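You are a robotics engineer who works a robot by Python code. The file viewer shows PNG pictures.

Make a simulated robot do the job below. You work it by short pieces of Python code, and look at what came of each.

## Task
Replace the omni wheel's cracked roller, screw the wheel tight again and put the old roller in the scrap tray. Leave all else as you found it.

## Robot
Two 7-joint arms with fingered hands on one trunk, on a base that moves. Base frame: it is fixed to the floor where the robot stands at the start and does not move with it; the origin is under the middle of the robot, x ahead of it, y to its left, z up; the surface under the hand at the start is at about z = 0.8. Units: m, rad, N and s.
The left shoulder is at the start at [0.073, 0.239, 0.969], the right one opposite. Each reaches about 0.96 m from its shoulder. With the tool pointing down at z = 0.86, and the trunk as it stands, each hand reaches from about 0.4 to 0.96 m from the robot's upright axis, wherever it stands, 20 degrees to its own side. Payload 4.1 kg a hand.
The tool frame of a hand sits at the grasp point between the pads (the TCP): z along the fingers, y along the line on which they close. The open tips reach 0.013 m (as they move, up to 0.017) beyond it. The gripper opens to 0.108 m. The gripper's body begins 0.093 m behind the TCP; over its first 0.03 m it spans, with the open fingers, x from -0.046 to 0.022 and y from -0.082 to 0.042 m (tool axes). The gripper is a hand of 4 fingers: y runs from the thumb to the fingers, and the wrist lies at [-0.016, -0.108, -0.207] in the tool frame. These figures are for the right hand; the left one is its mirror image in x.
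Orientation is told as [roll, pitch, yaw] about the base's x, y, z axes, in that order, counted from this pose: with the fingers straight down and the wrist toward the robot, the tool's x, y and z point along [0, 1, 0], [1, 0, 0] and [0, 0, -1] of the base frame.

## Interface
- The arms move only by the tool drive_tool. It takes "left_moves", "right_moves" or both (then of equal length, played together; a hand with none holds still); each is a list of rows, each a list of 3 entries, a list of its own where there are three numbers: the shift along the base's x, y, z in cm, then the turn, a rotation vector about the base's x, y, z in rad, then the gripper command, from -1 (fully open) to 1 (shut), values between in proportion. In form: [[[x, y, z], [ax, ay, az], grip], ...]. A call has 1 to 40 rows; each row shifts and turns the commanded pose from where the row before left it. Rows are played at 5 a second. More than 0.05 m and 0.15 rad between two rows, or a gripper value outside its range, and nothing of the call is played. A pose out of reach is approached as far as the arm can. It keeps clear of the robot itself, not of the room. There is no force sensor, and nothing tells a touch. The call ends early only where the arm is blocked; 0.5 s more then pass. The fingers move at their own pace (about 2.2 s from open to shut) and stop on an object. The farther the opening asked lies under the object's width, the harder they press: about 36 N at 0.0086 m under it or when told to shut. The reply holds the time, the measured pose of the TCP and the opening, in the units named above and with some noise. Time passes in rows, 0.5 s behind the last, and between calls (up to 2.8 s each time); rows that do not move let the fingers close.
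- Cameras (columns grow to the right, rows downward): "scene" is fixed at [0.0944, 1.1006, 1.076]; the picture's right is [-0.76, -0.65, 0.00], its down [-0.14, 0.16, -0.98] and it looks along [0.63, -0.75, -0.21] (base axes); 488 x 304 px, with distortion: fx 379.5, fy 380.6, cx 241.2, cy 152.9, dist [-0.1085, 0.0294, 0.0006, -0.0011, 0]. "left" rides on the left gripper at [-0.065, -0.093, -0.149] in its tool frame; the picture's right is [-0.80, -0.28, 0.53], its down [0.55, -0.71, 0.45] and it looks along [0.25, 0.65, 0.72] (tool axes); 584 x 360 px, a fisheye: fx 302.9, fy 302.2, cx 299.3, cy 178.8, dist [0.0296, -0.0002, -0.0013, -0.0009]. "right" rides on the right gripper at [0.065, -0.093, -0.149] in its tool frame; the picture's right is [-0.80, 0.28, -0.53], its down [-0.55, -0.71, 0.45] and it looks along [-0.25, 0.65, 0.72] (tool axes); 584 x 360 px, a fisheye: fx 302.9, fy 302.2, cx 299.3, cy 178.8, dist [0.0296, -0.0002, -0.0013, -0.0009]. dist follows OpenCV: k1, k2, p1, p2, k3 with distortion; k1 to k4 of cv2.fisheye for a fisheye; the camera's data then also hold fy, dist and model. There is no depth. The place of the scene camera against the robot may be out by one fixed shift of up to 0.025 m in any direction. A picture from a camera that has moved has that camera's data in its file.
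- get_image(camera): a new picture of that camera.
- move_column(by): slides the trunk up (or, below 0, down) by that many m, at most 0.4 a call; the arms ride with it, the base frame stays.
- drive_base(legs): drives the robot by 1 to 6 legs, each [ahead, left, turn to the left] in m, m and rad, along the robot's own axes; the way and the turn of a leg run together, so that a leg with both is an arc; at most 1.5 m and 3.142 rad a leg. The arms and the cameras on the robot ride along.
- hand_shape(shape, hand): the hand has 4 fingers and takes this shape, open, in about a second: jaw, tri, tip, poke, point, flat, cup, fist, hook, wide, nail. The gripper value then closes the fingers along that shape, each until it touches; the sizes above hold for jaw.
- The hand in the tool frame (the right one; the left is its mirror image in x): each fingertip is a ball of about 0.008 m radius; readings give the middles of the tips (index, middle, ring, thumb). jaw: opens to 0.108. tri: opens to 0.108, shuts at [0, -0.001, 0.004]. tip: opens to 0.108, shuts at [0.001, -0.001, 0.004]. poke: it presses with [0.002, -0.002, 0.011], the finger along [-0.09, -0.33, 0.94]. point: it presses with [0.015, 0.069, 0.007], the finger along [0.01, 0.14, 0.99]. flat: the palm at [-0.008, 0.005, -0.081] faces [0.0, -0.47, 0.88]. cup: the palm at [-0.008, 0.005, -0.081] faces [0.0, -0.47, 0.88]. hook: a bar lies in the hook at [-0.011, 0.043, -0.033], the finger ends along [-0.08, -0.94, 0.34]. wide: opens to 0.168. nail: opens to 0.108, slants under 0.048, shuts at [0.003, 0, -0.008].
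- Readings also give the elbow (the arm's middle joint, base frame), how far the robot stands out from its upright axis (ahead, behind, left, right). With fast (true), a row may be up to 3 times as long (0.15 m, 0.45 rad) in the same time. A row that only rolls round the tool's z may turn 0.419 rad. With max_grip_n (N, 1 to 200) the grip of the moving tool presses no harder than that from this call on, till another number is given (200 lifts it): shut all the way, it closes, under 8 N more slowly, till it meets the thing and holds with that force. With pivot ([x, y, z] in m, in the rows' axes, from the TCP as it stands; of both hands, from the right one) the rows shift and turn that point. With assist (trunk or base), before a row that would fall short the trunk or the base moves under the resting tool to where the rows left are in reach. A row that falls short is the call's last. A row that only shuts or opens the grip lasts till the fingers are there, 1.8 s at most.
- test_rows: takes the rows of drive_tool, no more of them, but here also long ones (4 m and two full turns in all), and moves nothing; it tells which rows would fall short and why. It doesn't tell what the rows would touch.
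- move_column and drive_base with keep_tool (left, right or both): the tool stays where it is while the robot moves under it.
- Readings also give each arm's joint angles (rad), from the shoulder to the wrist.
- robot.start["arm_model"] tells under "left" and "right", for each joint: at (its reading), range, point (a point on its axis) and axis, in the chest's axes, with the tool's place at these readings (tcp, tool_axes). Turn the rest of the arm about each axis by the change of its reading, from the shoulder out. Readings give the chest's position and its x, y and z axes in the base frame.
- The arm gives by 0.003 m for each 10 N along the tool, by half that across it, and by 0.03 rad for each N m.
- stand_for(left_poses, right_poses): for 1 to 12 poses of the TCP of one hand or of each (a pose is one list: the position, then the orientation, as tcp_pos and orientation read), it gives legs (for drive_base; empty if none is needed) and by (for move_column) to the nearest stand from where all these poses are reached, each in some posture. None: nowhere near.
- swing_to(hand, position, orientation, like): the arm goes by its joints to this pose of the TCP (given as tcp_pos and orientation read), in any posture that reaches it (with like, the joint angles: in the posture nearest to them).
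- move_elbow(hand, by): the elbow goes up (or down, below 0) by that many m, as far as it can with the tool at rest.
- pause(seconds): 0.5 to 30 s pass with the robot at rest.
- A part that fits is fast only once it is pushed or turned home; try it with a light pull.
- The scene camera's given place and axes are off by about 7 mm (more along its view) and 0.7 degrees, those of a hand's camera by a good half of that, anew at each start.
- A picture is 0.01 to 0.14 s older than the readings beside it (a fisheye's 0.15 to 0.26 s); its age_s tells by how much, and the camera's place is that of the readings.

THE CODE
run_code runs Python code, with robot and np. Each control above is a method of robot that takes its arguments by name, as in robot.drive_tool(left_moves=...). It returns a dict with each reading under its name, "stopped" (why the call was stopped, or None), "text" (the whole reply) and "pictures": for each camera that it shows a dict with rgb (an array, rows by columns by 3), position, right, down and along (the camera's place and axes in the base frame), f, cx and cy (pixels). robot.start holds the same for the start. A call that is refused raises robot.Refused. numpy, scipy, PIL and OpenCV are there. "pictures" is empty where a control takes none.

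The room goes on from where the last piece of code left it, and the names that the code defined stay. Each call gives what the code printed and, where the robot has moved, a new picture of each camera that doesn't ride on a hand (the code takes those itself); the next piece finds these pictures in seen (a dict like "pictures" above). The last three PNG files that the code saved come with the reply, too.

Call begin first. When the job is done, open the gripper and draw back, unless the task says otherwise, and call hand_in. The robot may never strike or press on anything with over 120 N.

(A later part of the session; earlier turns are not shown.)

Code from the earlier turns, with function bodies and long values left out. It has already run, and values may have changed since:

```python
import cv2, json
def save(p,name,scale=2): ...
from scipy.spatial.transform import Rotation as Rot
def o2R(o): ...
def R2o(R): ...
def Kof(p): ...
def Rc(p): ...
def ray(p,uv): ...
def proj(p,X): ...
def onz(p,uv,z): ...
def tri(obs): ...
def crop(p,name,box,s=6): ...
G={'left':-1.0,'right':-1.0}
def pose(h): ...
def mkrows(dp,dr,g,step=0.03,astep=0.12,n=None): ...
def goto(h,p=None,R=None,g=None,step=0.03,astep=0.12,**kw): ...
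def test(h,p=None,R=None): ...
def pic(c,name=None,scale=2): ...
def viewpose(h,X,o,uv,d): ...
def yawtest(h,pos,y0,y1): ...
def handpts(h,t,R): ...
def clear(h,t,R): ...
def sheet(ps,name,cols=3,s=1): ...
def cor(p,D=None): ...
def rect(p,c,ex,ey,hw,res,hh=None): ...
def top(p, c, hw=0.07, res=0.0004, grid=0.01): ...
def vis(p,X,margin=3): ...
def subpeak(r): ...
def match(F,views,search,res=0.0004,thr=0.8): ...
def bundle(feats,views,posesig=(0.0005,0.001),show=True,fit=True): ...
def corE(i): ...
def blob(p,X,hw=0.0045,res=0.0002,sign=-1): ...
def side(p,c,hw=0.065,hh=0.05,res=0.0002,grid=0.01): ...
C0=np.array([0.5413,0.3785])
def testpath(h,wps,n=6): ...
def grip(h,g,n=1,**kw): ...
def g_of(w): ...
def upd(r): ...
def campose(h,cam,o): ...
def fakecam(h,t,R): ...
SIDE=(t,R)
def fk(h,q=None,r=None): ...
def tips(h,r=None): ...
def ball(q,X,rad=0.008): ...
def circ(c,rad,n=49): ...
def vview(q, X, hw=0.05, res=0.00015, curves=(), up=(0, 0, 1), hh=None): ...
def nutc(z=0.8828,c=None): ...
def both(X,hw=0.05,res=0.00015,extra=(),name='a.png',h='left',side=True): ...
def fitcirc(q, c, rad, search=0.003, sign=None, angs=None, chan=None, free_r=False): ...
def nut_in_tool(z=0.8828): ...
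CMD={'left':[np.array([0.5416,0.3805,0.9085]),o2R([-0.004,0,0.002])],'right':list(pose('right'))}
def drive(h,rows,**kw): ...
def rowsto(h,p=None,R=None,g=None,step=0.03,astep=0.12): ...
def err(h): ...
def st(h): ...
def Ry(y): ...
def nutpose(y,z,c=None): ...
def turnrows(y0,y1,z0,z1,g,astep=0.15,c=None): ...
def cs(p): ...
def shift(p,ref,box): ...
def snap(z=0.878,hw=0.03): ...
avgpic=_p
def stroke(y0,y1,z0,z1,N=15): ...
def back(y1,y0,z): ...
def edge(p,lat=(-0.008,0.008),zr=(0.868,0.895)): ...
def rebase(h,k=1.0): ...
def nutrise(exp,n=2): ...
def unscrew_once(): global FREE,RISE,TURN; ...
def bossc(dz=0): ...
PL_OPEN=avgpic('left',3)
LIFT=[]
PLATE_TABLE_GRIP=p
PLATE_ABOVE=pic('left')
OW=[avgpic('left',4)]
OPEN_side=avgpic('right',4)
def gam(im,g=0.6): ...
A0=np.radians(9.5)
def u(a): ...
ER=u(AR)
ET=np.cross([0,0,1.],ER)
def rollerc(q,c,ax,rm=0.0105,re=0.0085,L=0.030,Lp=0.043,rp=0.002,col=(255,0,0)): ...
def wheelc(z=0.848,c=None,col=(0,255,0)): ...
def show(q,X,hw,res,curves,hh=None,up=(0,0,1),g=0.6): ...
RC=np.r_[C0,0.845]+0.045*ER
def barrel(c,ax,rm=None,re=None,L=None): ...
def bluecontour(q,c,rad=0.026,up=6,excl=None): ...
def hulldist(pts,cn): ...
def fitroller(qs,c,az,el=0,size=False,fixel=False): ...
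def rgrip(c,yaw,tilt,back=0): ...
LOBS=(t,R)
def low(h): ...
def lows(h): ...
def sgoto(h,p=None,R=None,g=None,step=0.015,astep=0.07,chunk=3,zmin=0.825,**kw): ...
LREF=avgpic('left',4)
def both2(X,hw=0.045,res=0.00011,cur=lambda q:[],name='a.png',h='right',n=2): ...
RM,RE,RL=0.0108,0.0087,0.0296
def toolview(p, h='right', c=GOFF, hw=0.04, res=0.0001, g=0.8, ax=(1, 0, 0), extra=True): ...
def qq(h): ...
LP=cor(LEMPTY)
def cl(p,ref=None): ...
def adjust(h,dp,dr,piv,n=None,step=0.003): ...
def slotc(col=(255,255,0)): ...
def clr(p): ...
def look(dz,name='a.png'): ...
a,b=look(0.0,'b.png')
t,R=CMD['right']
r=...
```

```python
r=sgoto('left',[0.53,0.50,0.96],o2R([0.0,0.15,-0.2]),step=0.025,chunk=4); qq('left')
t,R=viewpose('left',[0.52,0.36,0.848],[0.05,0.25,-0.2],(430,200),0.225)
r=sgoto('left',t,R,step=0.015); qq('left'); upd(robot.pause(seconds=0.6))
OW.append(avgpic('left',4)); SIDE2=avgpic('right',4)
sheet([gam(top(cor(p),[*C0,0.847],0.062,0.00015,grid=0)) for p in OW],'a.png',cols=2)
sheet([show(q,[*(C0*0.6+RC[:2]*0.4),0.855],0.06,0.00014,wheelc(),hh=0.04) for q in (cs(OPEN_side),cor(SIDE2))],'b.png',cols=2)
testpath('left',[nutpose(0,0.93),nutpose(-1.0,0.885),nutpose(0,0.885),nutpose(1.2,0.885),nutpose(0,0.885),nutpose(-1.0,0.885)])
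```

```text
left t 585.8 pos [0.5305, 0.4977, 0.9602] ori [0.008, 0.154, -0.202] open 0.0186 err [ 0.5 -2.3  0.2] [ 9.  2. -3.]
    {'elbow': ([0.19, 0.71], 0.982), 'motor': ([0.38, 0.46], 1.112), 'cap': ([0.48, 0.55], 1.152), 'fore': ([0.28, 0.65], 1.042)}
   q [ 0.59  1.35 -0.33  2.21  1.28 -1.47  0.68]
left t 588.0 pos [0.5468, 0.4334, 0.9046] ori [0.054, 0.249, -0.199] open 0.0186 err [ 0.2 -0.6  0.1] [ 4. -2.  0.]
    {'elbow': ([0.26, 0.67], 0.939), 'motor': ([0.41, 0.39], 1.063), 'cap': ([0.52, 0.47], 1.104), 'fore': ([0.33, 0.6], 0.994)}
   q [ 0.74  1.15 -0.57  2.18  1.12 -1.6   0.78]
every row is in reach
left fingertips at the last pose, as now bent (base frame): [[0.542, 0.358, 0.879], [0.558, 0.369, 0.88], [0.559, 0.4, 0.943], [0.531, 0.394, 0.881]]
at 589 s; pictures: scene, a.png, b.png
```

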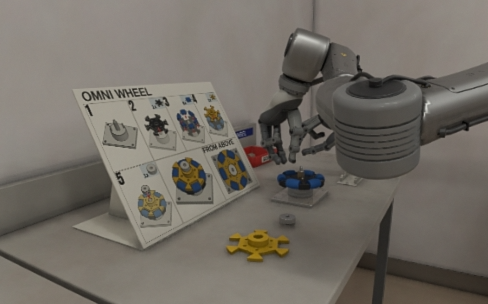

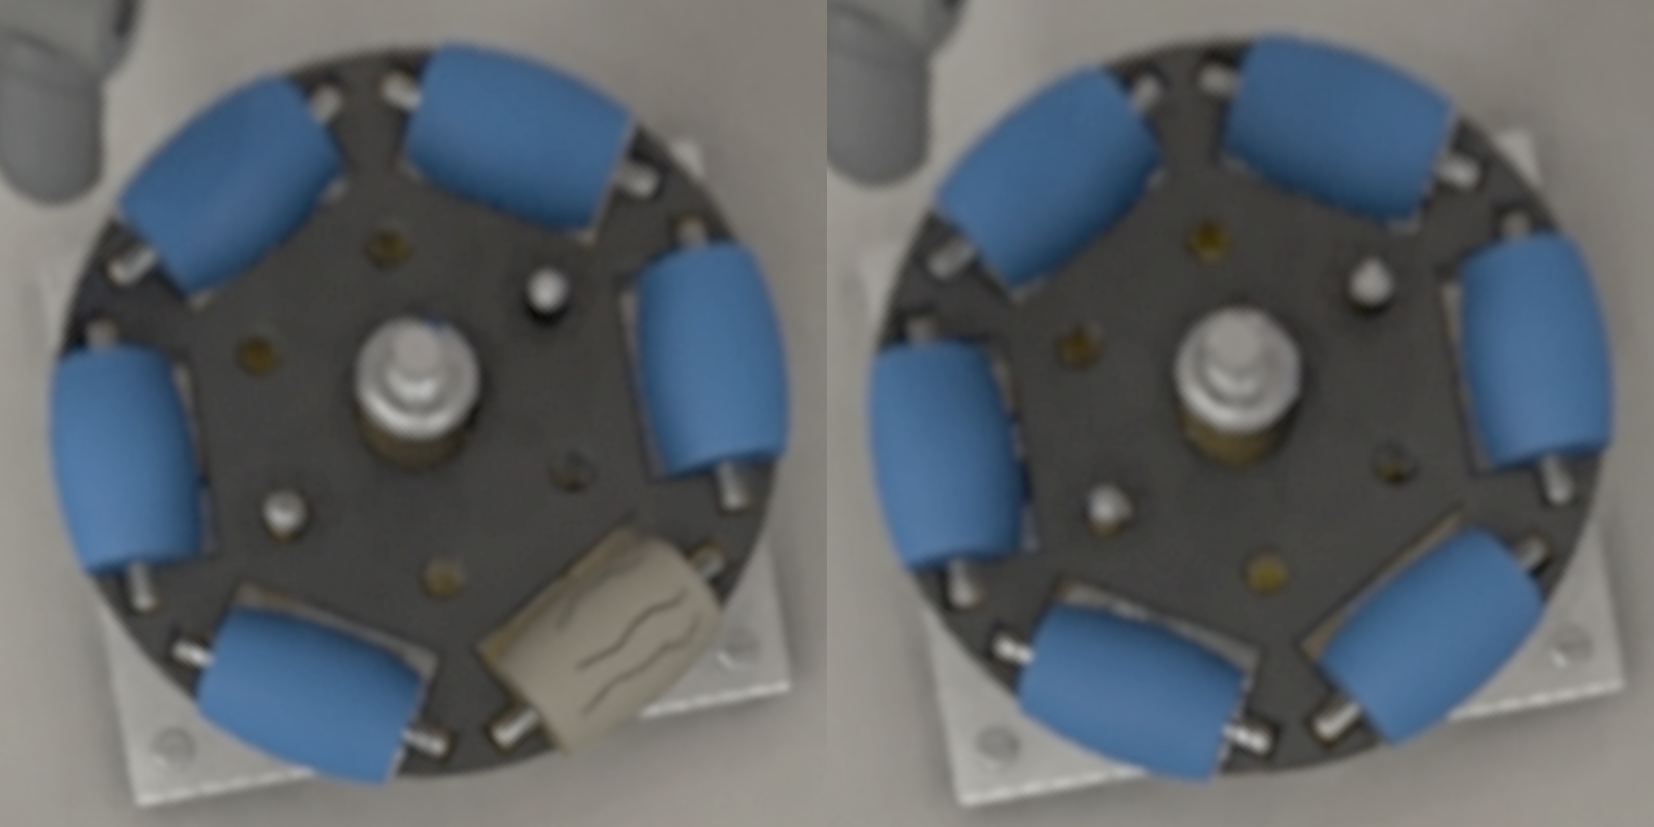

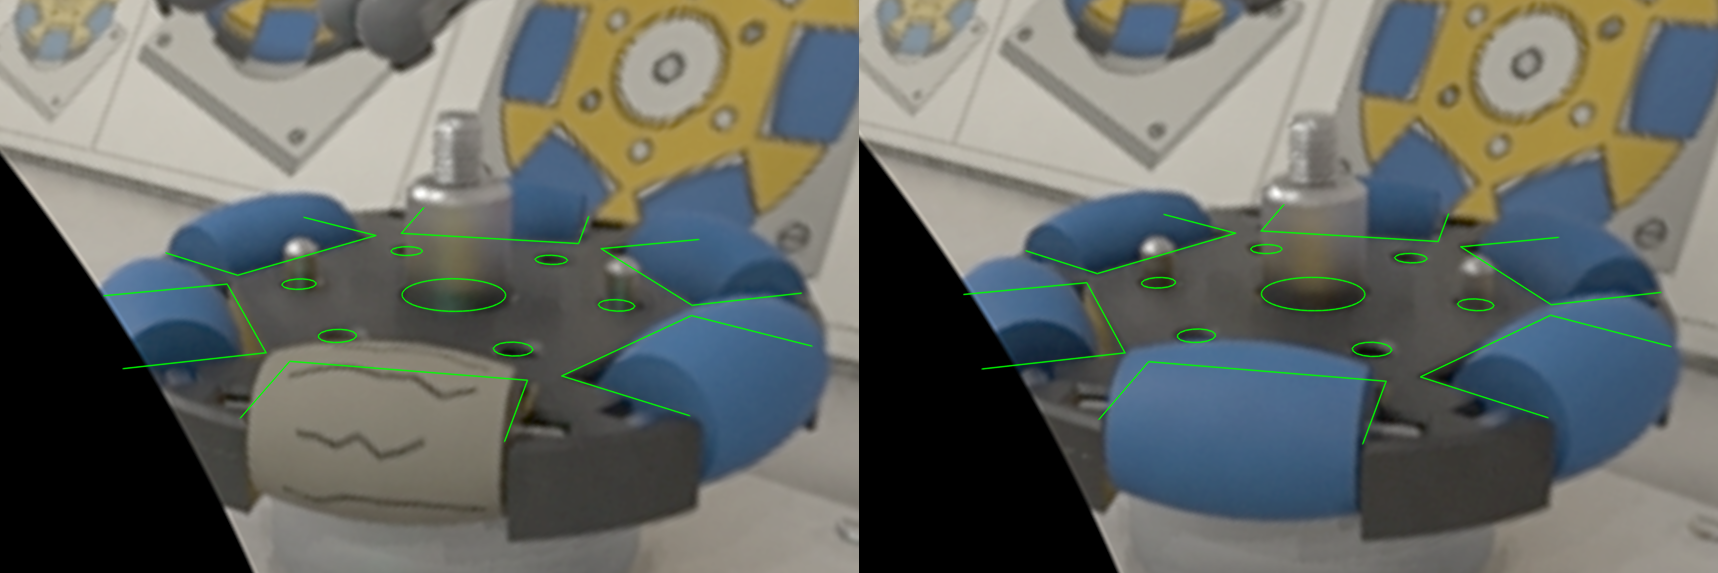

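```python
r=sgoto('left',[0.52,0.50,0.93],o2R([0,0,0]),step=0.02,g=g_of(0.046))
r=sgoto('left',[0.4665,0.6465,0.90],o2R([0,-0.005,0]),step=0.02); qq('left')
r=sgoto('left',[0.4665,0.6465,0.86],step=0.012); upd(robot.pause(seconds=0.5)); st('left'); qq('left')
p=avgpic('left',3)
def platec(c,ang,z,col=(255,0,0),tilt=None):
    c=np.r_[c[:2],z]; out=[circ(c+0.025*u(ang+k*np.pi/3),0.0027,17) for k in range(6)]; pts=[]
    w=0.016; Ro=0.0545; ro=np.sqrt(Ro**2-w*w); da=np.arcsin(w/Ro)
    for k in range(6):
        a=ang+np.pi/6+k*np.pi/3; er=u(a); et=np.cross([0,0,1.],er)
        pts+=[c+ro*er-w*et,c+0.0325*er-w*et,c+0.0325*er+w*et]+[c+Ro*u(b) for b in np.linspace(a+da,a+np.pi/3-da,5)]
    out.append(np.array(pts)); out+=[circ(c+[0,0,0.0118],0.0177),circ(c+[0,0,0.0118],0.008)]
    return [(o,col) for o in out]
sheet([show(cor(q),[0.4665,0.646,0.81],0.06,0.00015,platec([0.4665,0.646],A0,0.807),g=0.8) for q in (PLATE_ABOVE,p)],'a.png',cols=2)
```

```text
left t 590.9 pos [0.5195, 0.4984, 0.9316] ori [0.004, -0.001, -0.004] open 0.0424 err [-0.5 -1.6  1.6] [ 4. -1. -4.]
    {'elbow': ([0.15, 0.72], 0.959), 'motor': ([0.34, 0.45], 1.052), 'cap': ([0.43, 0.53], 1.12), 'fore': ([0.24, 0.66], 1.006)}
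left t 593.9 pos [0.4667, 0.6464, 0.8996] ori [0.004, -0.001, -0.004] open 0.0424 err [ 0.2 -0.1 -0.4] [ 4.  4. -4.]
    {'elbow': ([0.02, 0.74], 0.982), 'motor': ([0.31, 0.57], 1.035), 'cap': ([0.37, 0.69], 1.08), 'fore': ([0.13, 0.72], 1.014)}
   q [-0.29  1.44  0.26  2.2   1.12 -1.07  0.59]
left t 595.3 pos [0.4668, 0.6448, 0.859] ori [0.004, 0.001, -0.002] open 0.0424 err [ 0.3 -1.7 -1. ] [ 4.  6. -2.]
    {'elbow': ([0.02, 0.74], 0.96), 'motor': ([0.31, 0.57], 0.995), 'cap': ([0.37, 0.69], 1.041), 'fore': ([0.13, 0.71], 0.985)}
left t 595.8 pos [0.4667, 0.6447, 0.8593] ori [0.006, 0.001, -0.001] open 0.0424 err [ 0.2 -1.8 -0.7] [ 6.  6. -1.]
   q [-0.26  1.4   0.15  2.19  1.03 -1.02  0.6 ]
at 596 s; pictures: scene, a.png
```

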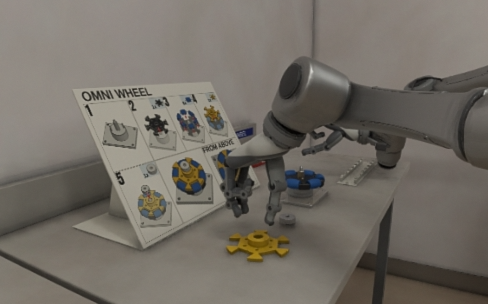

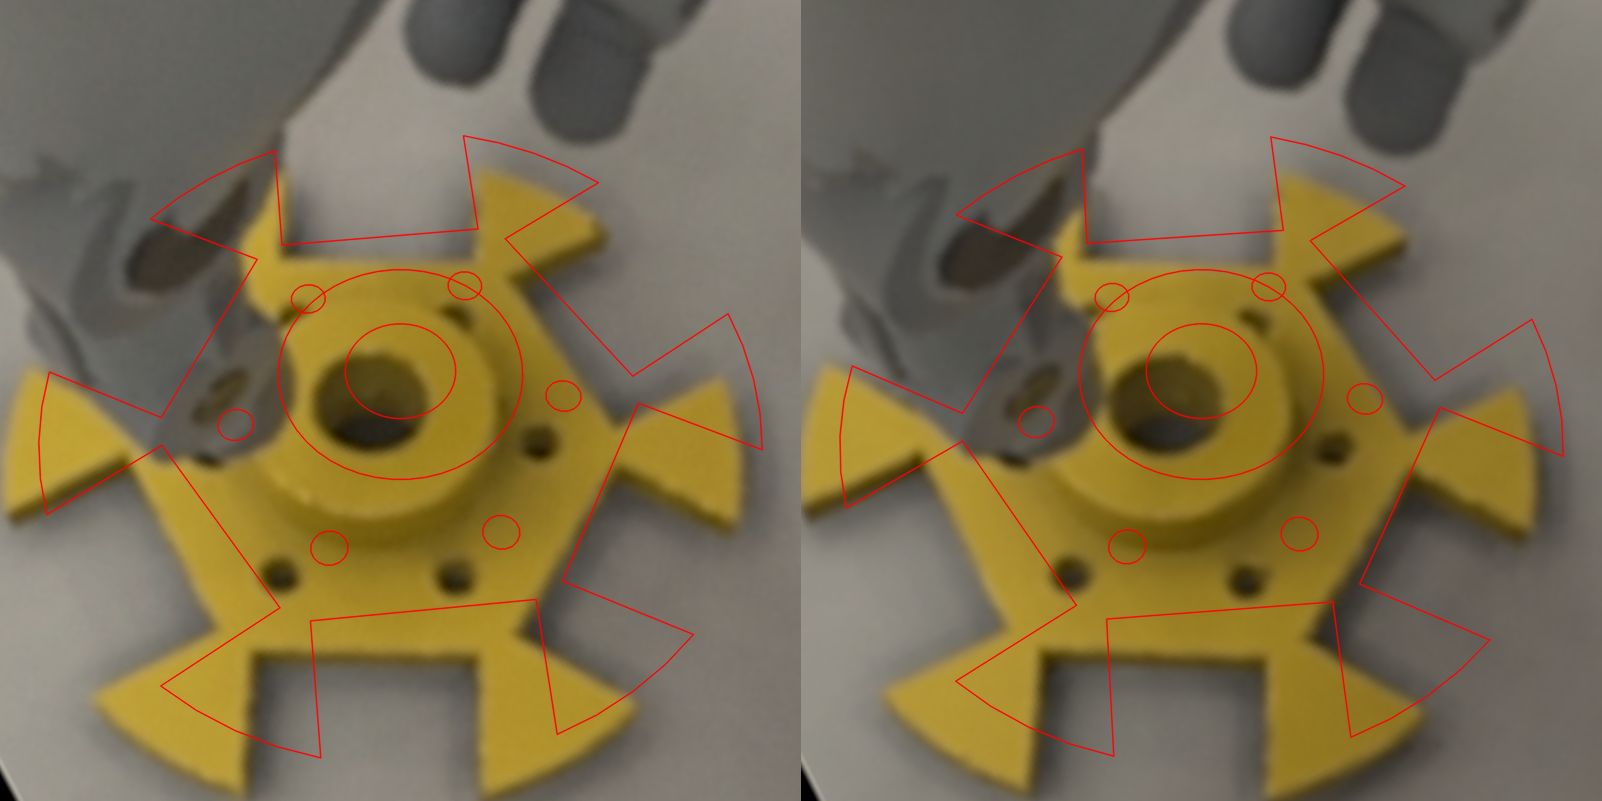

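```python
PD=dict(w=0.016,Ro=0.0545,ri=0.0325,th=0.007)
def plate_outline(PD=PD):
    w,Ro,ri=PD['w'],PD['Ro'],PD['ri']; ro=np.sqrt(Ro**2-w*w); da=np.arcsin(w/Ro); pts=[]
    for k in range(6):
        a=np.pi/6+k*np.pi/3; er=u(a); et=np.cross([0,0,1.],er)
        pts+=[ri*er-w*et,ri*er+w*et]+[Ro*u(b) for b in np.linspace(a+da,a+np.pi/3-da,6)]
    return np.array(pts)
def render_plate(q,c,R,box,up=6,PD=PD):
    x0,y0,x1,y1=box; O=plate_outline(PD)
    f=lambda X: np.round(((proj(q,X@R.T+c)-[x0,y0]+0.5)*up-0.5)*16).astype(np.int32)
    T=f(O); Bm=f(O-[0,0,PD['th']]); m=np.zeros(((y1-y0)*up,(x1-x0)*up),np.uint8)
    cv2.fillPoly(m,[T],255,cv2.LINE_8,4); cv2.fillPoly(m,[Bm],255,cv2.LINE_8,4)
    for i in range(len(T)): cv2.fillConvexPoly(m,np.array([T[i-1],T[i],Bm[i],Bm[i-1]]),255,cv2.LINE_8,4)
    cv2.fillConvexPoly(m,cv2.convexHull(np.vstack([f(circ([0,0,0],0.0177)),f(circ([0,0,0.0118],0.0177))])),255,cv2.LINE_8,4)
    return cv2.resize(m.astype(np.float32)/255,(x1-x0,y1-y0),interpolation=cv2.INTER_AREA)
def yellow(rgb):
    im=rgb.astype(np.float32); s=(0.5*(im[...,0]+im[...,1])-im[...,2])/(0.5*(im[...,0]+im[...,1])+10)
    return np.clip((s-0.15)/0.45,0,1)
def fitplate(qs,masks,c,ang,free=(0,1,5),rv=(0,0)):
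    data=[]
    for q,mk in zip(qs,masks):
        uv=proj(q,circ(c,0.068)); box=(max(0,int(uv[:,0].min())),max(0,int(uv[:,1].min())-12),min(584,int(uv[:,0].max())),min(360,int(uv[:,1].max())+12))
        x0,y0,x1,y1=box; data.append((q,box,yellow(q['rgb'])[y0:y1,x0:x1],1-mk[y0:y1,x0:x1]))
    x=np.r_[c,rv,ang]; sc=np.array([1e-3]*3+[0.02]*3); free=list(free)
    def RR(x): return Rot.from_rotvec([x[3],x[4],0]).as_matrix()@Rot.from_rotvec([0,0,x[5]]).as_matrix()
    for sg in (4,1.5,0.8):
        def res(v):
            y=x.copy(); y[free]+=v*sc[free]
            return np.concatenate([cv2.GaussianBlur((cv2.GaussianBlur(render_plate(q,y[:3],RR(y),box),(0,0),0.8)-Y)*w,(0,0),sg).ravel() for q,box,Y,w in data])
        for it in range(5):
            r0=res(np.zeros(len(free))); J=np.array([(res(e*0.3)-res(-e*0.3))/0.6 for e in np.eye(len(free))]).T
            dv=-np.linalg.solve(J.T@J+1e-3*np.eye(len(free)),J.T@r0); x[free]+=np.clip(dv,-4,4)*sc[free]
            if np.abs(dv).max()<0.02: break
    return x,RR(x),float(np.sqrt(np.mean(r0**2)))
ML=np.zeros((360,584),np.uint8)
cv2.fillPoly(ML,[np.array([(0,0),(230,0),(285,130),(325,190),(330,215),(335,250),(340,275),(335,295),(300,303),(255,314),(220,312),(160,260),(0,360)])],1)
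x,Rp,e=fitplate([cor(p)],[ML],np.array([0.461,0.647,0.807]),A0-0.08); print(x,np.degrees(x[5]),e)
x2,_,e=fitplate([cor(PLATE_ABOVE)],[ML],np.array([0.461,0.647,0.807]),A0-0.08); print(x2,np.degrees(x2[5]),e)
x3,_,e=fitplate([cor(PLATE_TABLE_GRIP)],[ML],np.array([0.466,0.647,0.807]),A0); print(x3,np.degrees(x3[5]),e)
x4,_,e=fitplate([cor(PL_OPEN)],[ML],np.r_[C0,0.8553],A0); print(x4,np.degrees(x4[5]),e)
sheet([show(cor(q),[0.4665,0.646,0.81],0.06,0.00015,platec(y,y[5],0.807),g=0.8) for q,y in ((PLATE_TABLE_GRIP,x3),(p,x))],'a.png',cols=2)
```

```text
[0.459  0.6468 0.807  0.     0.     0.0466] 2.672073169724521 0.06399242579936981
[0.4598 0.6464 0.807  0.     0.     0.0489] 2.800420637619199 0.06562148034572601
[0.4655 0.6456 0.807  0.     0.     0.1383] 7.921926650915168 0.034269046038389206
[0.5406 0.3776 0.8553 0.     0.     0.1739] 9.962143123654561 0.09725029766559601
at 596 s; pictures: a.png
```

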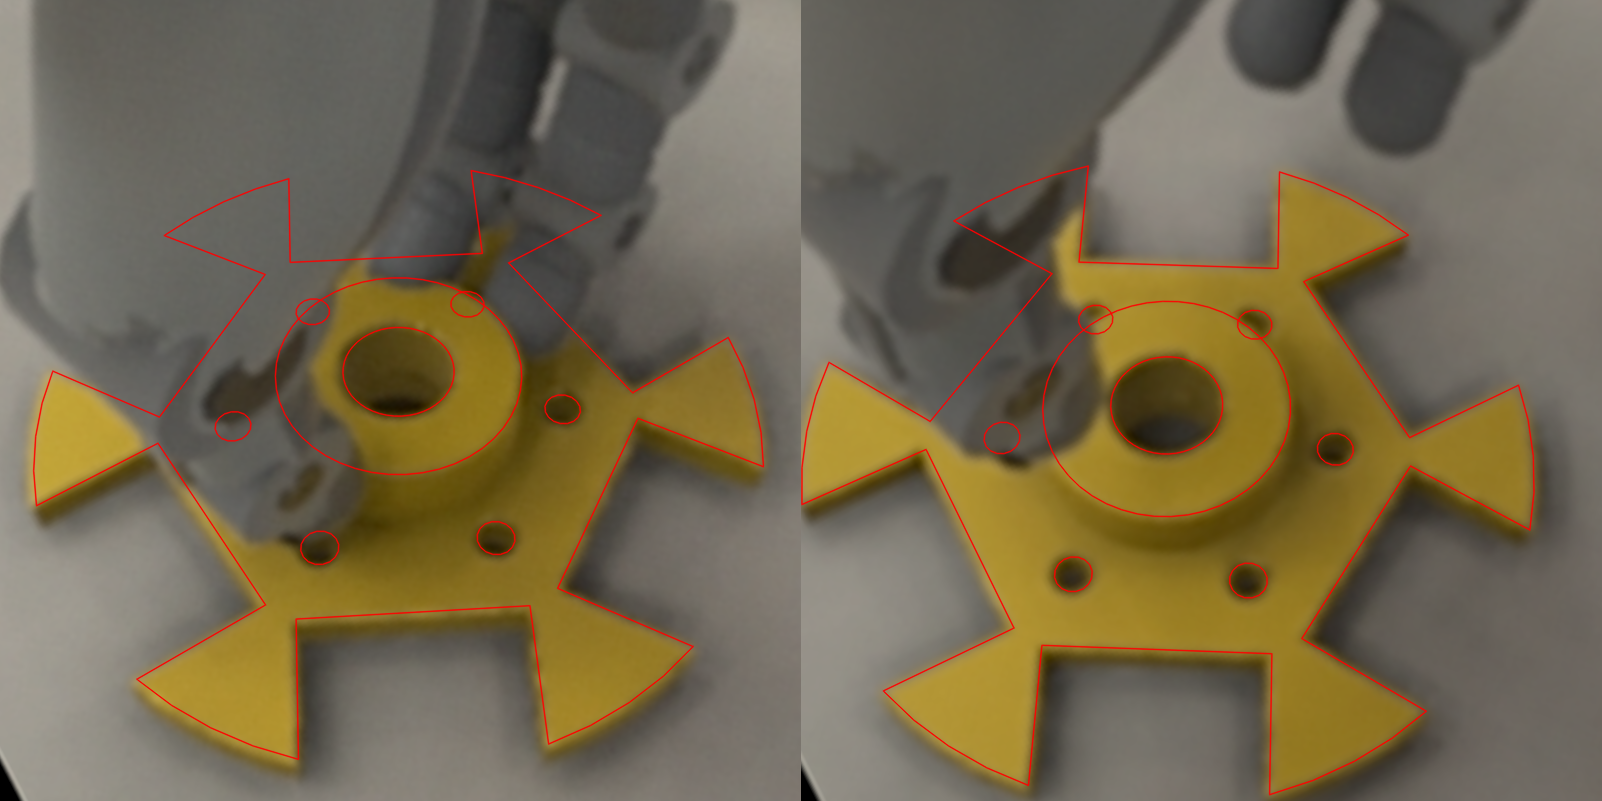

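```python
PPc=np.array([0.4593,0.6467]); PY=x[5]-A0
Rg=o2R([0,-0.006,PY])
CMD['left'][1]=Rot.from_rotvec([0.004,0.004,-0.002]).as_matrix()@CMD['left'][1]; CMD['left'][0]+=[0.0002,-0.001,-0.0005]
grip('left',g_of(0.05),2); grip('left',g_of(0.045),2)
r=sgoto('left',[*PPc,0.835],Rg,step=0.006,chunk=8); upd(robot.pause(seconds=0.5)); st('left')
p=avgpic('left',2); x,Rp,e=fitplate([cor(p)],[ML],np.r_[PPc,0.807],x[5]); t,R=pose('left'); print(x,e,'in tool',R.T@(x[:3]-t))
for z in [0.824,0.822,0.821,0.820]:
    drive('left',rowsto('left',[*PPc,z],step=0.003)); upd(robot.pause(seconds=0.5)); st('left')
p=avgpic('left',2); x,Rp,e=fitplate([cor(p)],[ML],np.r_[PPc,0.807],x[5]); t,R=pose('left'); print(x,e,'in tool',R.T@(x[:3]-t))
for q in (PL_OPEN,p):
    xx,_,e=fitplate([toolview(q,'left',extra=False)][:0]+[cor(q)],[ML],np.r_[C0,0.8553] if q is PL_OPEN else x[:3],A0 if q is PL_OPEN else x[5],free=(0,1,2,5)); r_=q['st']; print(o2R(r_['left_orientation']).T@(xx[:3]-r_['left_tcp_pos']))
sheet([PL_OPEN['rgb'][140:350,240:430],p['rgb'][140:350,240:430]],'a.png',cols=2,s=4)
```

```text
left t 599.0 pos [0.4586, 0.6465, 0.8356] ori [0.002, -0.006, -0.115] open 0.0434 err [-0.7 -0.2  0.6] [ 2. -0.  4.]
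    {'elbow': ([0.01, 0.74], 0.954), 'motor': ([0.3, 0.58], 0.977), 'cap': ([0.37, 0.71], 1.01), 'fore': ([0.12, 0.72], 0.973)}
left t 599.5 pos [0.4585, 0.6465, 0.8357] ori [0.0, -0.006, -0.113] open 0.0434 err [-0.8 -0.2  0.7] [-0.  0.  6.]
[0.4596 0.6463 0.807  0.     0.     0.0459] 0.06978204846382141 in tool [-0.      0.001   0.0287]
left t 601.3 pos [0.4585, 0.6477, 0.8239] ori [0.0, -0.006, -0.113] open 0.0434 err [-0.8  1.  -0.1] [-0.  0.  6.]
left t 602.3 pos [0.4591, 0.6469, 0.8217] ori [0.002, -0.006, -0.113] open 0.0434 err [-0.2  0.2 -0.3] [ 2. -0.  6.]
left t 603.5 pos [0.46, 0.6471, 0.8201] ori [0.002, -0.006, -0.113] open 0.0434 err [ 0.7  0.4 -0.9] [ 2. -0.  6.]
left t 604.4 pos [0.4601, 0.6473, 0.8199] ori [0.002, -0.005, -0.114] open 0.0438 err [ 0.8  0.6 -0.1] [2. 1. 5.]
[0.4597 0.6463 0.807  0.     0.     0.0467] 0.051373440772295 in tool [-0.001  -0.0004  0.0129]
[-0.0005 -0.0014  0.011 ]
[-0.0014 -0.0009  0.0115]
at 604 s; pictures: scene, a.png
```

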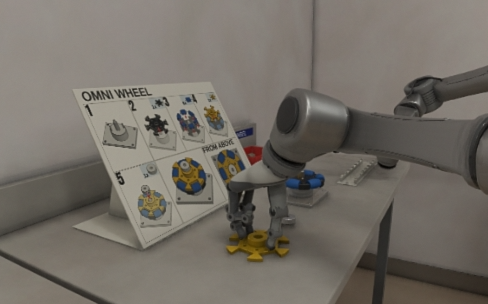

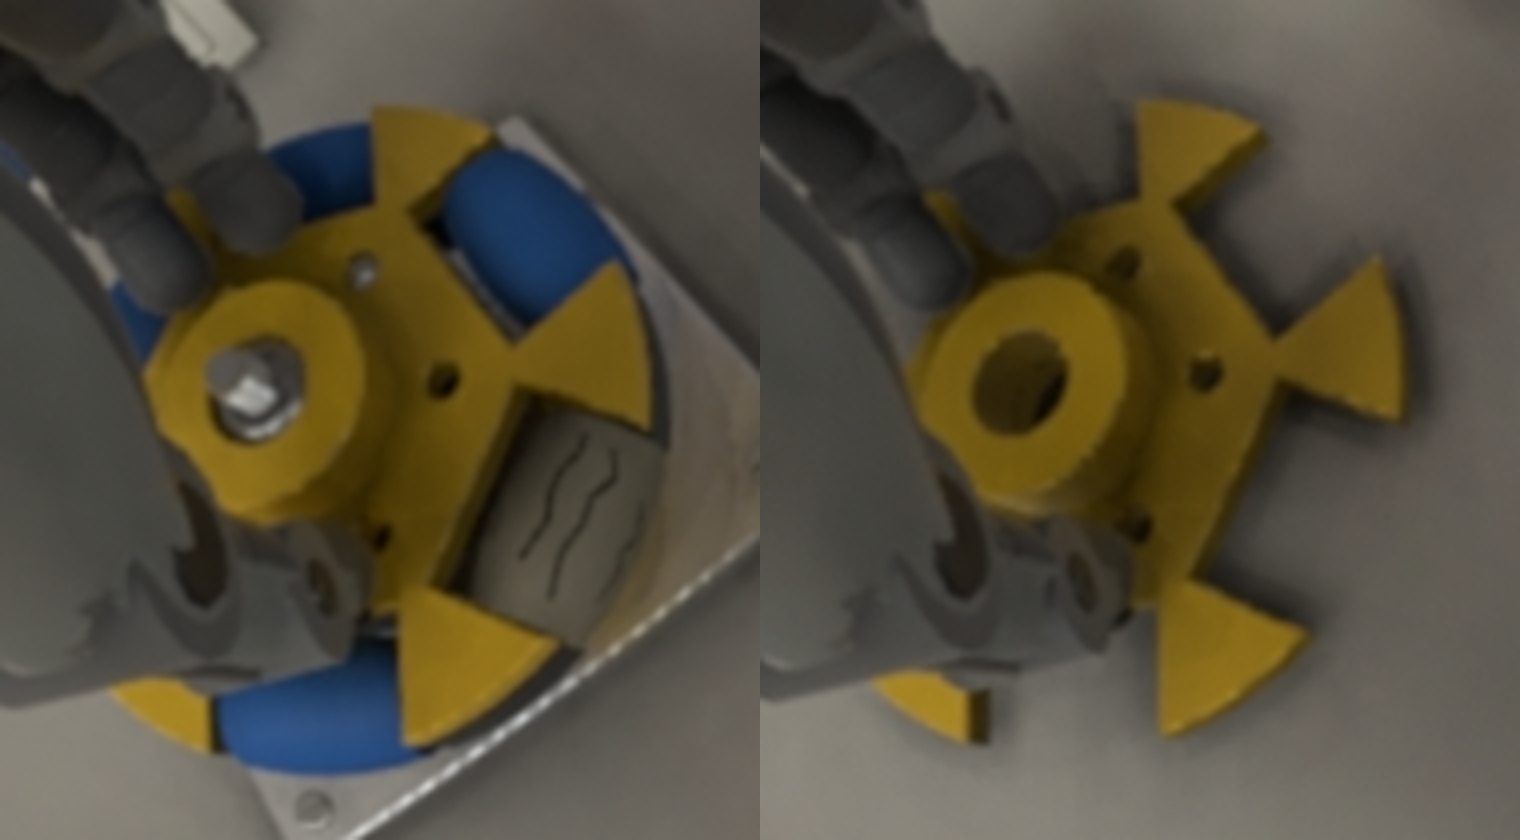

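```python
grip('left',g_of(0.038),2,max_grip_n=6); drive('left',mkrows([0,0,-0.0006],[0,0,0],G['left']))
r=grip('left',1.0,1,max_grip_n=6); r=upd(robot.pause(seconds=3)); st('left'); print(r['left_fingertips'])
p1=avgpic('left',2)
r=drive('left',mkrows([0,0,0.010],[0,0,0],1.0,step=0.002)); r=upd(robot.pause(seconds=1.5)); st('left'); print(r['left_fingertips'])
p2=avgpic('left',3)
def plate_in_tool(p):
    t=np.array(p['st']['left_tcp_pos']); R=o2R(p['st']['left_orientation']); yaw=p['st']['left_orientation'][2]
    x,Rp,e=fitplate([cor(p)],[ML],t+R@[0,0,0.0125],A0+yaw,free=(0,1,2,3,4,5)); return x,Rp,R.T@(x[:3]-t),e
for q in (LIFT[-1][0],p1,p2): 
    x,Rp,ct,e=plate_in_tool(q); print(x,np.degrees(x[3:]),ct,e)
sheet([LIFT[-1][0]['rgb'][140:350,240:430],p2['rgb'][140:350,240:430]],'a.png',cols=2,s=4)
```

```text
left t 610.1 pos [0.4587, 0.6466, 0.82] ori [0.002, -0.008, -0.114] open 0.0316 err [-0.6 -0.1  0.6] [ 2. -2.  5.]
[[-0.01, 0.023, 0.0039], [0.0098, 0.0231, 0.0046], [0.0265, -0.0042, -0.0708], [0.0011, -0.0229, 0.0021]]
left t 613.0 pos [0.4598, 0.6466, 0.8294] ori [0.002, -0.006, -0.114] open 0.0309 err [ 0.5 -0.1  0. ] [ 2. -0.  5.]
[[-0.01, 0.023, 0.0039], [0.0086, 0.0241, 0.0054], [0.0265, -0.0042, -0.0708], [0.0011, -0.0229, 0.0021]]
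[0.5393 0.3767 0.8936 0.0231 0.0155 0.1418] [1.3238 0.889  8.1255] [-0.0026 -0.0012  0.0117] 0.06441325694322586
[0.4606 0.6448 0.8088 0.0241 0.0024 0.0417] [1.3792 0.1401 2.3867] [-0.0016  0.002   0.0112] 0.02553500607609749
[ 0.4599  0.6462  0.8179 -0.0062  0.0204  0.0238] [-0.3527  1.1676  1.3653] [-0.0004  0.      0.0115] 0.027753137052059174
at 613 s; pictures: scene, a.png
```

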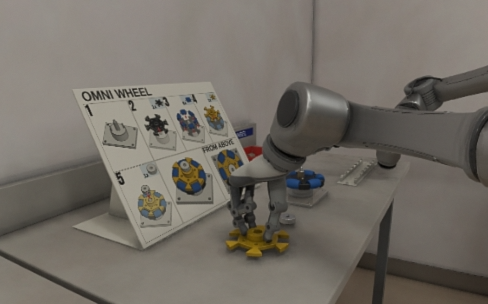

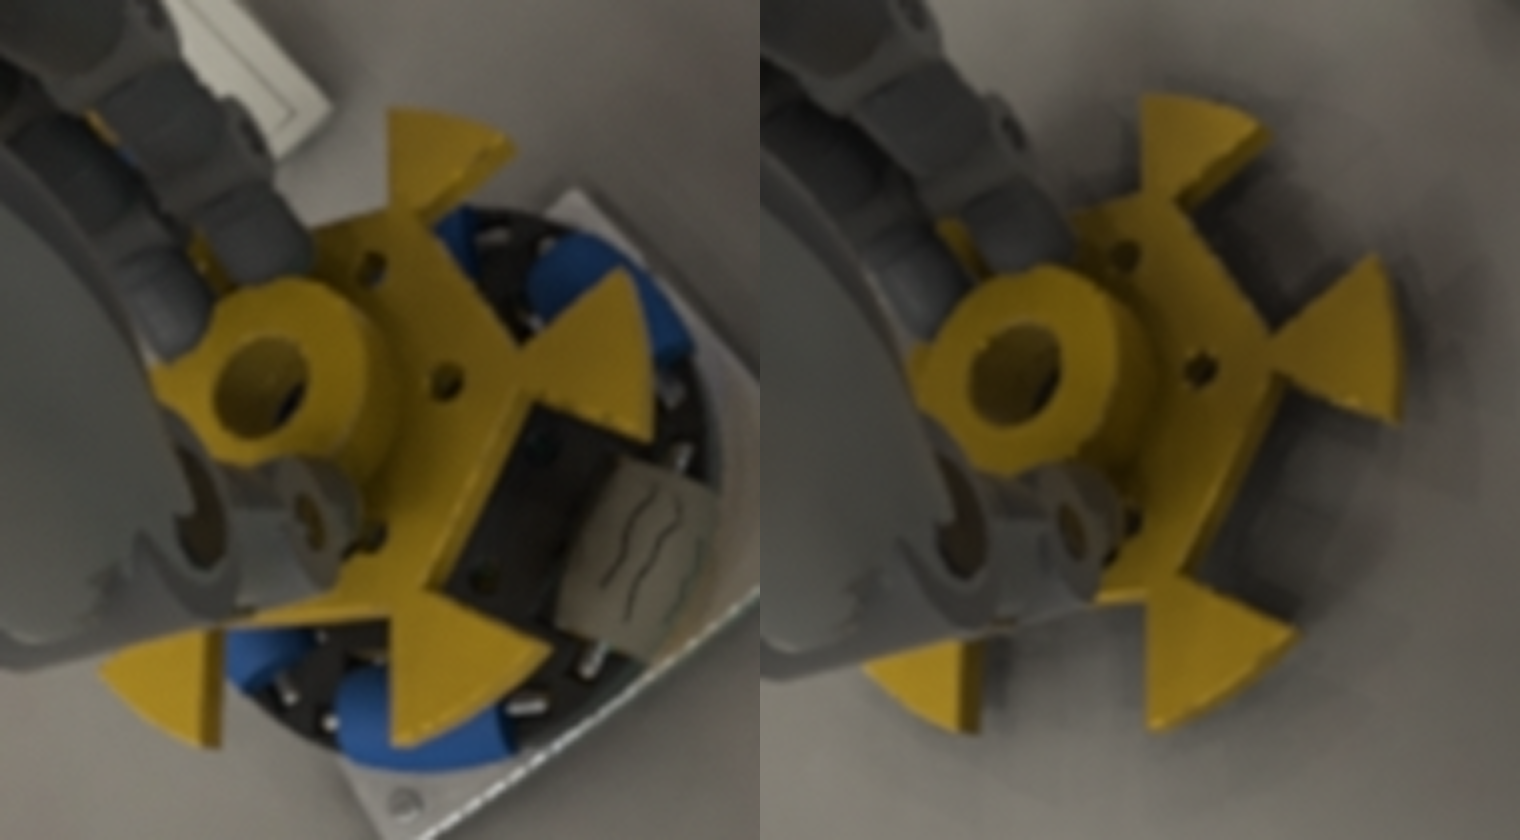

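```python
r=upd(robot.pause(seconds=4)); p3=avgpic('left',2); x,Rp,ct,e=plate_in_tool(p3); print(ct,np.degrees(x[3:]),r['left_opening'],shift(p3,p2,(370,200,410,255)))
if r['left_opening']>0.027:
    r=sgoto('left',[*PPc,0.87],step=0.006,chunk=10)
    r=sgoto('left',[0.49,0.52,0.917],o2R([0,-0.006,-0.05]),step=0.008,chunk=6)
    r=sgoto('left',[*C0,0.917],o2R([0,-0.006,0.025]),step=0.008,chunk=6)
    r=sgoto('left',[*C0,0.902],step=0.004,chunk=6); upd(robot.pause(seconds=0.6)); st('left'); qq('left')
    a,b=avgpic('left',3),avgpic('right',3); print(shift(a,p2,(370,200,410,255)))
    print(shift(b,SIDE2,(20,280,150,340)))
    sheet([show(cor(a),[*C0,0.87],0.065,0.00016,wheelc(),g=0.8),show(cor(b),[*C0,0.87],0.065,0.00016,wheelc(),g=0.8)],'a.png',cols=2)
```

```text
[-0.0004  0.0001  0.0117] [-0.3166  1.4352  1.4652] 0.0309 (array([ 0.0067, -0.0437], dtype=float32), 0.9986284375190735)
left t 618.7 pos [0.4581, 0.6478, 0.869] ori [0.004, -0.006, -0.114] open 0.0309 err [-1.2  1.1 -1. ] [ 4. -0.  5.]
    {'elbow': ([0.01, 0.74], 0.974), 'motor': ([0.3, 0.58], 1.012), 'cap': ([0.37, 0.71], 1.045), 'fore': ([0.12, 0.72], 1.0)}
left t 623.8 pos [0.4907, 0.5214, 0.9169] ori [0.004, -0.008, -0.048] open 0.0309 err [ 0.7  1.4 -0.1] [ 4. -2.  2.]
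    {'elbow': ([0.1, 0.74], 0.977), 'motor': ([0.31, 0.48], 1.04), 'cap': ([0.4, 0.56], 1.105), 'fore': ([0.19, 0.67], 1.014)}
left t 629.2 pos [0.5396, 0.3787, 0.917] ori [0.004, -0.009, 0.025] open 0.0309 err [-1.7  0.2 -0. ] [ 4. -3.  0.]
    {'elbow': ([0.26, 0.66], 0.905), 'motor': ([0.35, 0.35], 1.032), 'cap': ([0.46, 0.41], 1.11), 'fore': ([0.32, 0.57], 0.961)}
left t 630.5 pos [0.5397, 0.3799, 0.9019] ori [0.002, -0.009, 0.025] open 0.0309 err [-1.6  1.4 -0.1] [ 2. -3.  0.]
    {'elbow': ([0.25, 0.66], 0.896), 'motor': ([0.35, 0.35], 1.017), 'cap': ([0.46, 0.41], 1.095), 'fore': ([0.31, 0.57], 0.95)}
left t 631.1 pos [0.5399, 0.3802, 0.9018] ori [0.002, -0.009, 0.025] open 0.0309 err [-1.4  1.7 -0.2] [ 2. -3.  0.]
   q [ 0.66  1.06 -0.62  2.38  0.73 -1.63  1.17]
(array([0.4517, 0.2918], dtype=float32), 0.777379035949707)
(array([-0.0264,  0.1306], dtype=float32), 0.9179282188415527)
at 631 s; pictures: scene, a.png
```

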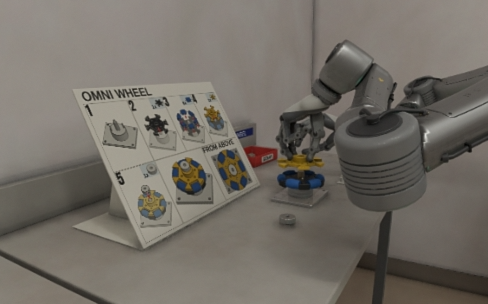

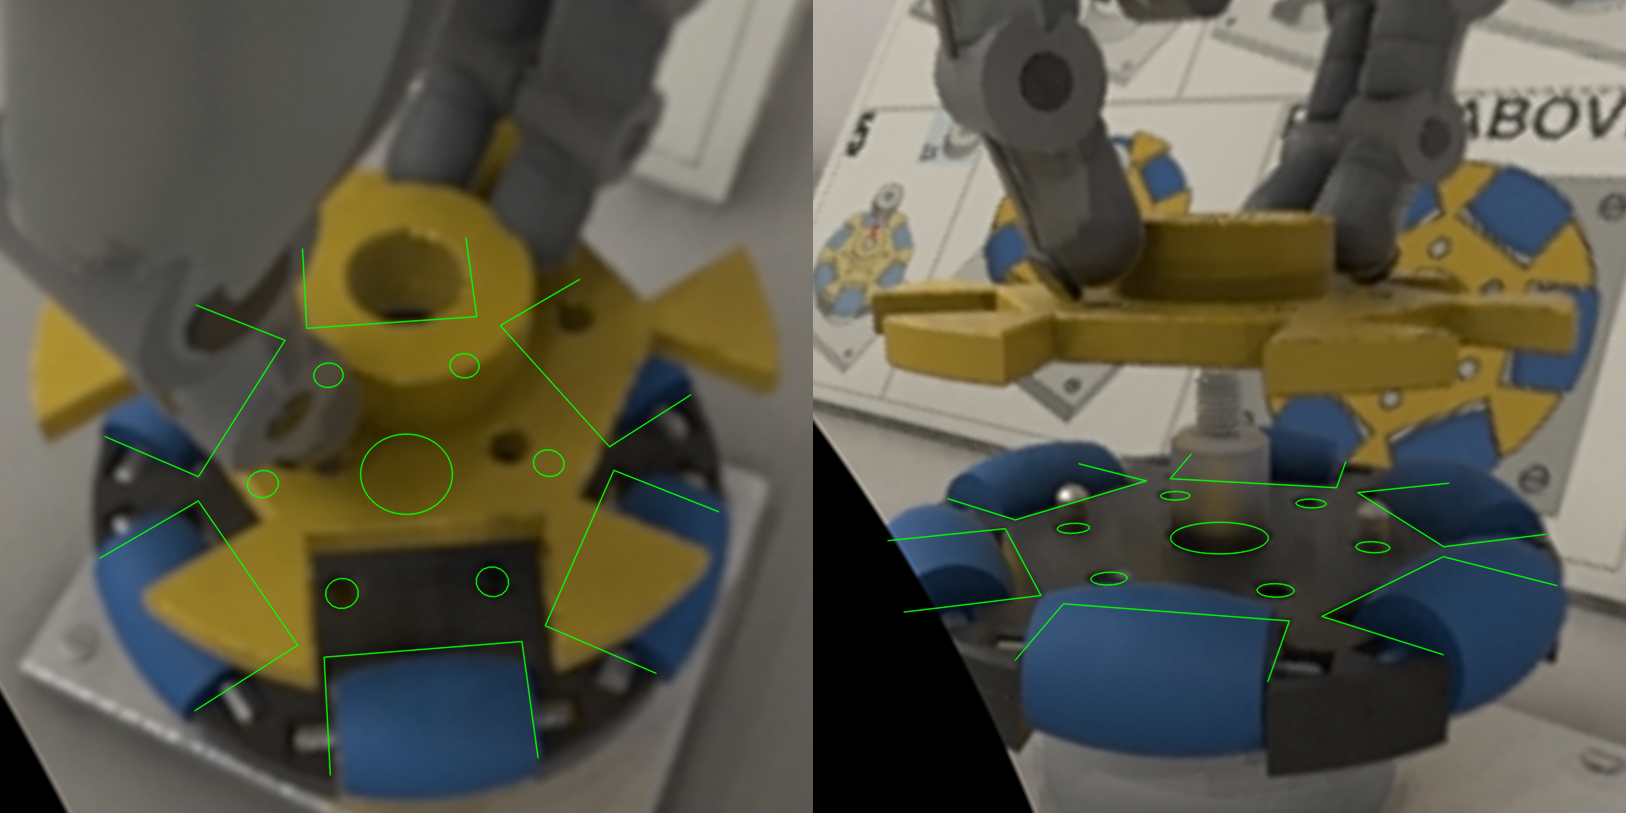

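```python
S2=cor(SIDE2)
def cs2(p):
    s,_=shift(p,SIDE2,(20,290,150,340)); q=dict(S2)
    q['rgb']=cv2.warpAffine(p['rgb'],np.float32([[1,0,-s[0]],[0,1,-s[1]]]),(584,360),flags=cv2.INTER_CUBIC); return q
def sidemask(q):
    m=cv2.dilate((yellow(SIDE2['rgb'])>0.25).astype(np.uint8),np.ones((5,5),np.uint8))
    for t in tips('left')[[0,1,3]]:
        pts=np.vstack([proj(q,ball(q,t,0.012)),proj(q,ball(q,t+[0,0,0.04],0.025))])
        cv2.fillConvexPoly(m,cv2.convexHull(pts.astype(np.int32)),1)
    return m
def plate3(x,Rp,col=(255,0,0)):
    out=[c[0] for c in platec([0,0],0,0)]; out.append(out[6]-[0,0,0.007])
    return [(o@Rp.T+x[:3],col) for o in out]
def platelook(a=None,b=None,name='a.png'):
    if a is None: a,b=avgpic('left',3),avgpic('right',3)
    qa,qb=cor(a),cs2(b); t,R=pose('left')
    x,Rp,e=fitplate([qa,qb],[ML,sidemask(qb)],t+R@[0,0,0.0125],A0,free=(0,1,2,3,4,5))
    print('offset mm',((x[:3]-np.r_[C0,0.8553])*1000).round(2),'tilt deg',np.degrees(x[3:5]).round(2),'ang',np.degrees(x[5]).round(2),round(e,3))
    X=[*C0,0.5*(x[2]+0.848)]
    sheet([show(q,X,0.062,0.00014,wheelc()+plate3(x,Rp),g=0.75) for q in (qa,qb)],name,cols=2)
    return x,Rp,a,b
x,Rp,a,b=platelook(a,b)
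```

```text
offset mm [ 1.36  1.03 33.3 ] tilt deg [-1.55  0.82] ang 8.87 0.057
at 631 s; pictures: a.png
```

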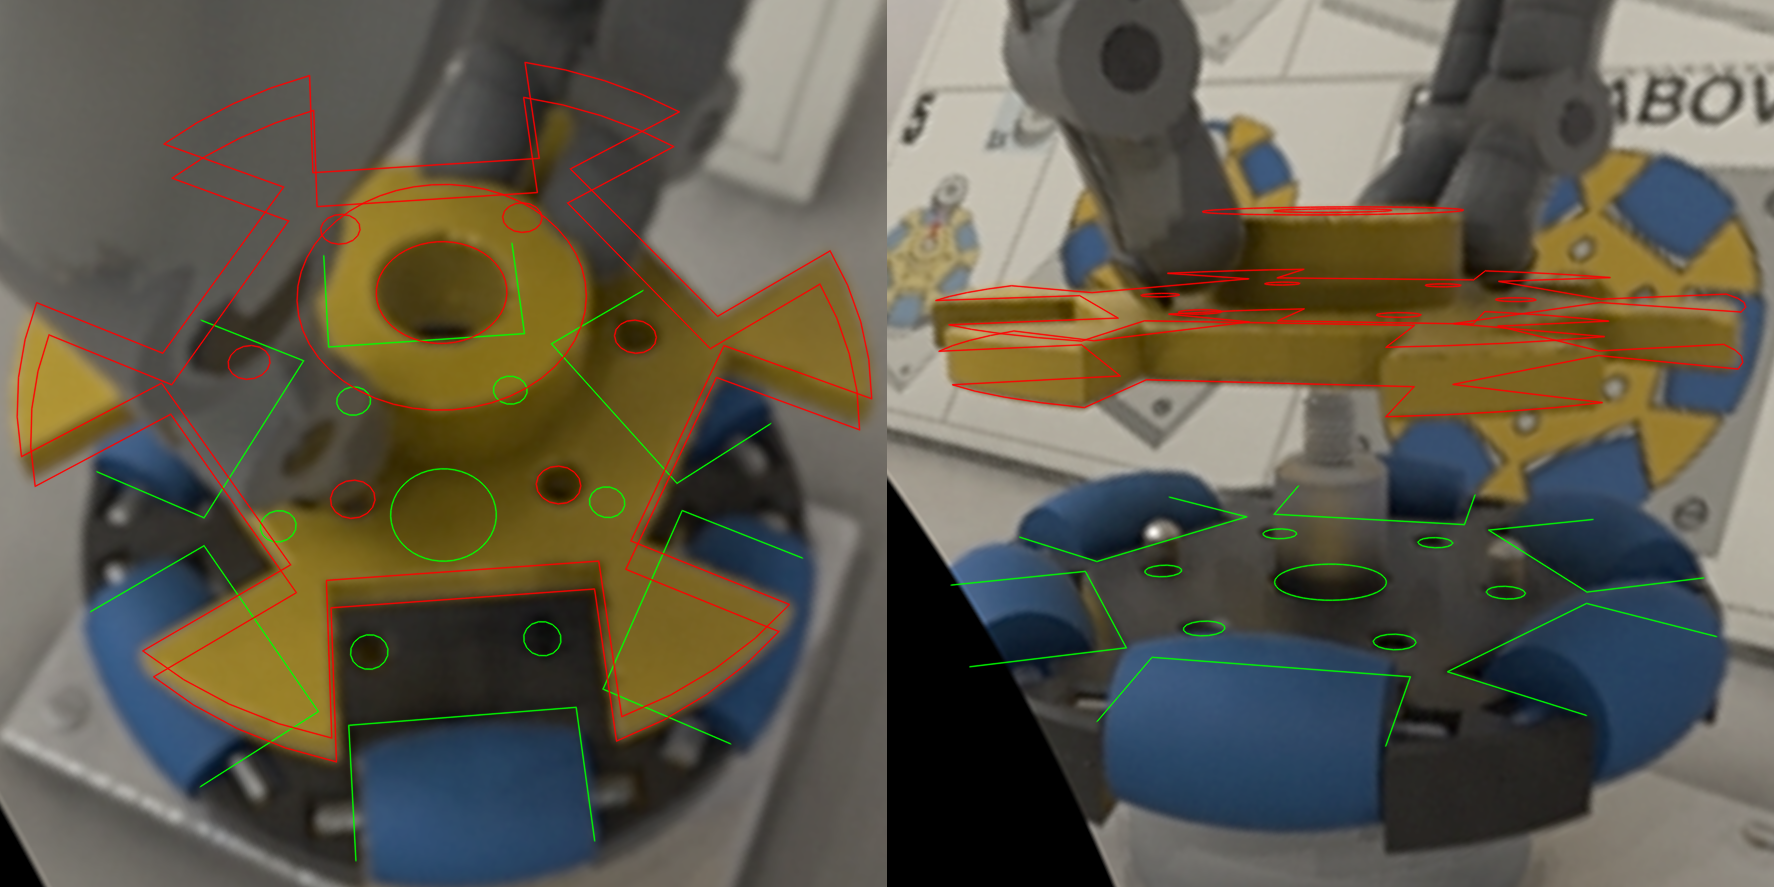

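```python
def platefix(x,dz,k=0.85,kr=0.8):
    dp=-(x[:3]-np.r_[C0,0.8553+dz]); dp[:2]*=k
    dr=-kr*np.array([x[3],x[4],x[5]-np.radians(9.7)])
    adjust('left',dp*[1,1,0],dr,x[:3],step=0.002)
    adjust('left',dp*[0,0,1],[0,0,0],x[:3],step=0.002)
platefix(x,0.0225)
x,Rp,a,b=platelook()
```

```text
left t 632.2 pos [0.5408, 0.3795, 0.9015] ori [0.025, -0.02, 0.04] open 0.0309 err [ 0.8  2.2 -0.5] [ 4. -2.  4.]
left t 634.3 pos [0.5401, 0.3796, 0.8906] ori [0.024, -0.023, 0.043] open 0.0309 err [ 0.1  2.3 -0.6] [ 3. -5.  7.]
offset mm [-0.71 -0.89 22.63] tilt deg [-0.18  0.94] ang 9.95 0.068
at 634 s; pictures: scene, a.png
```

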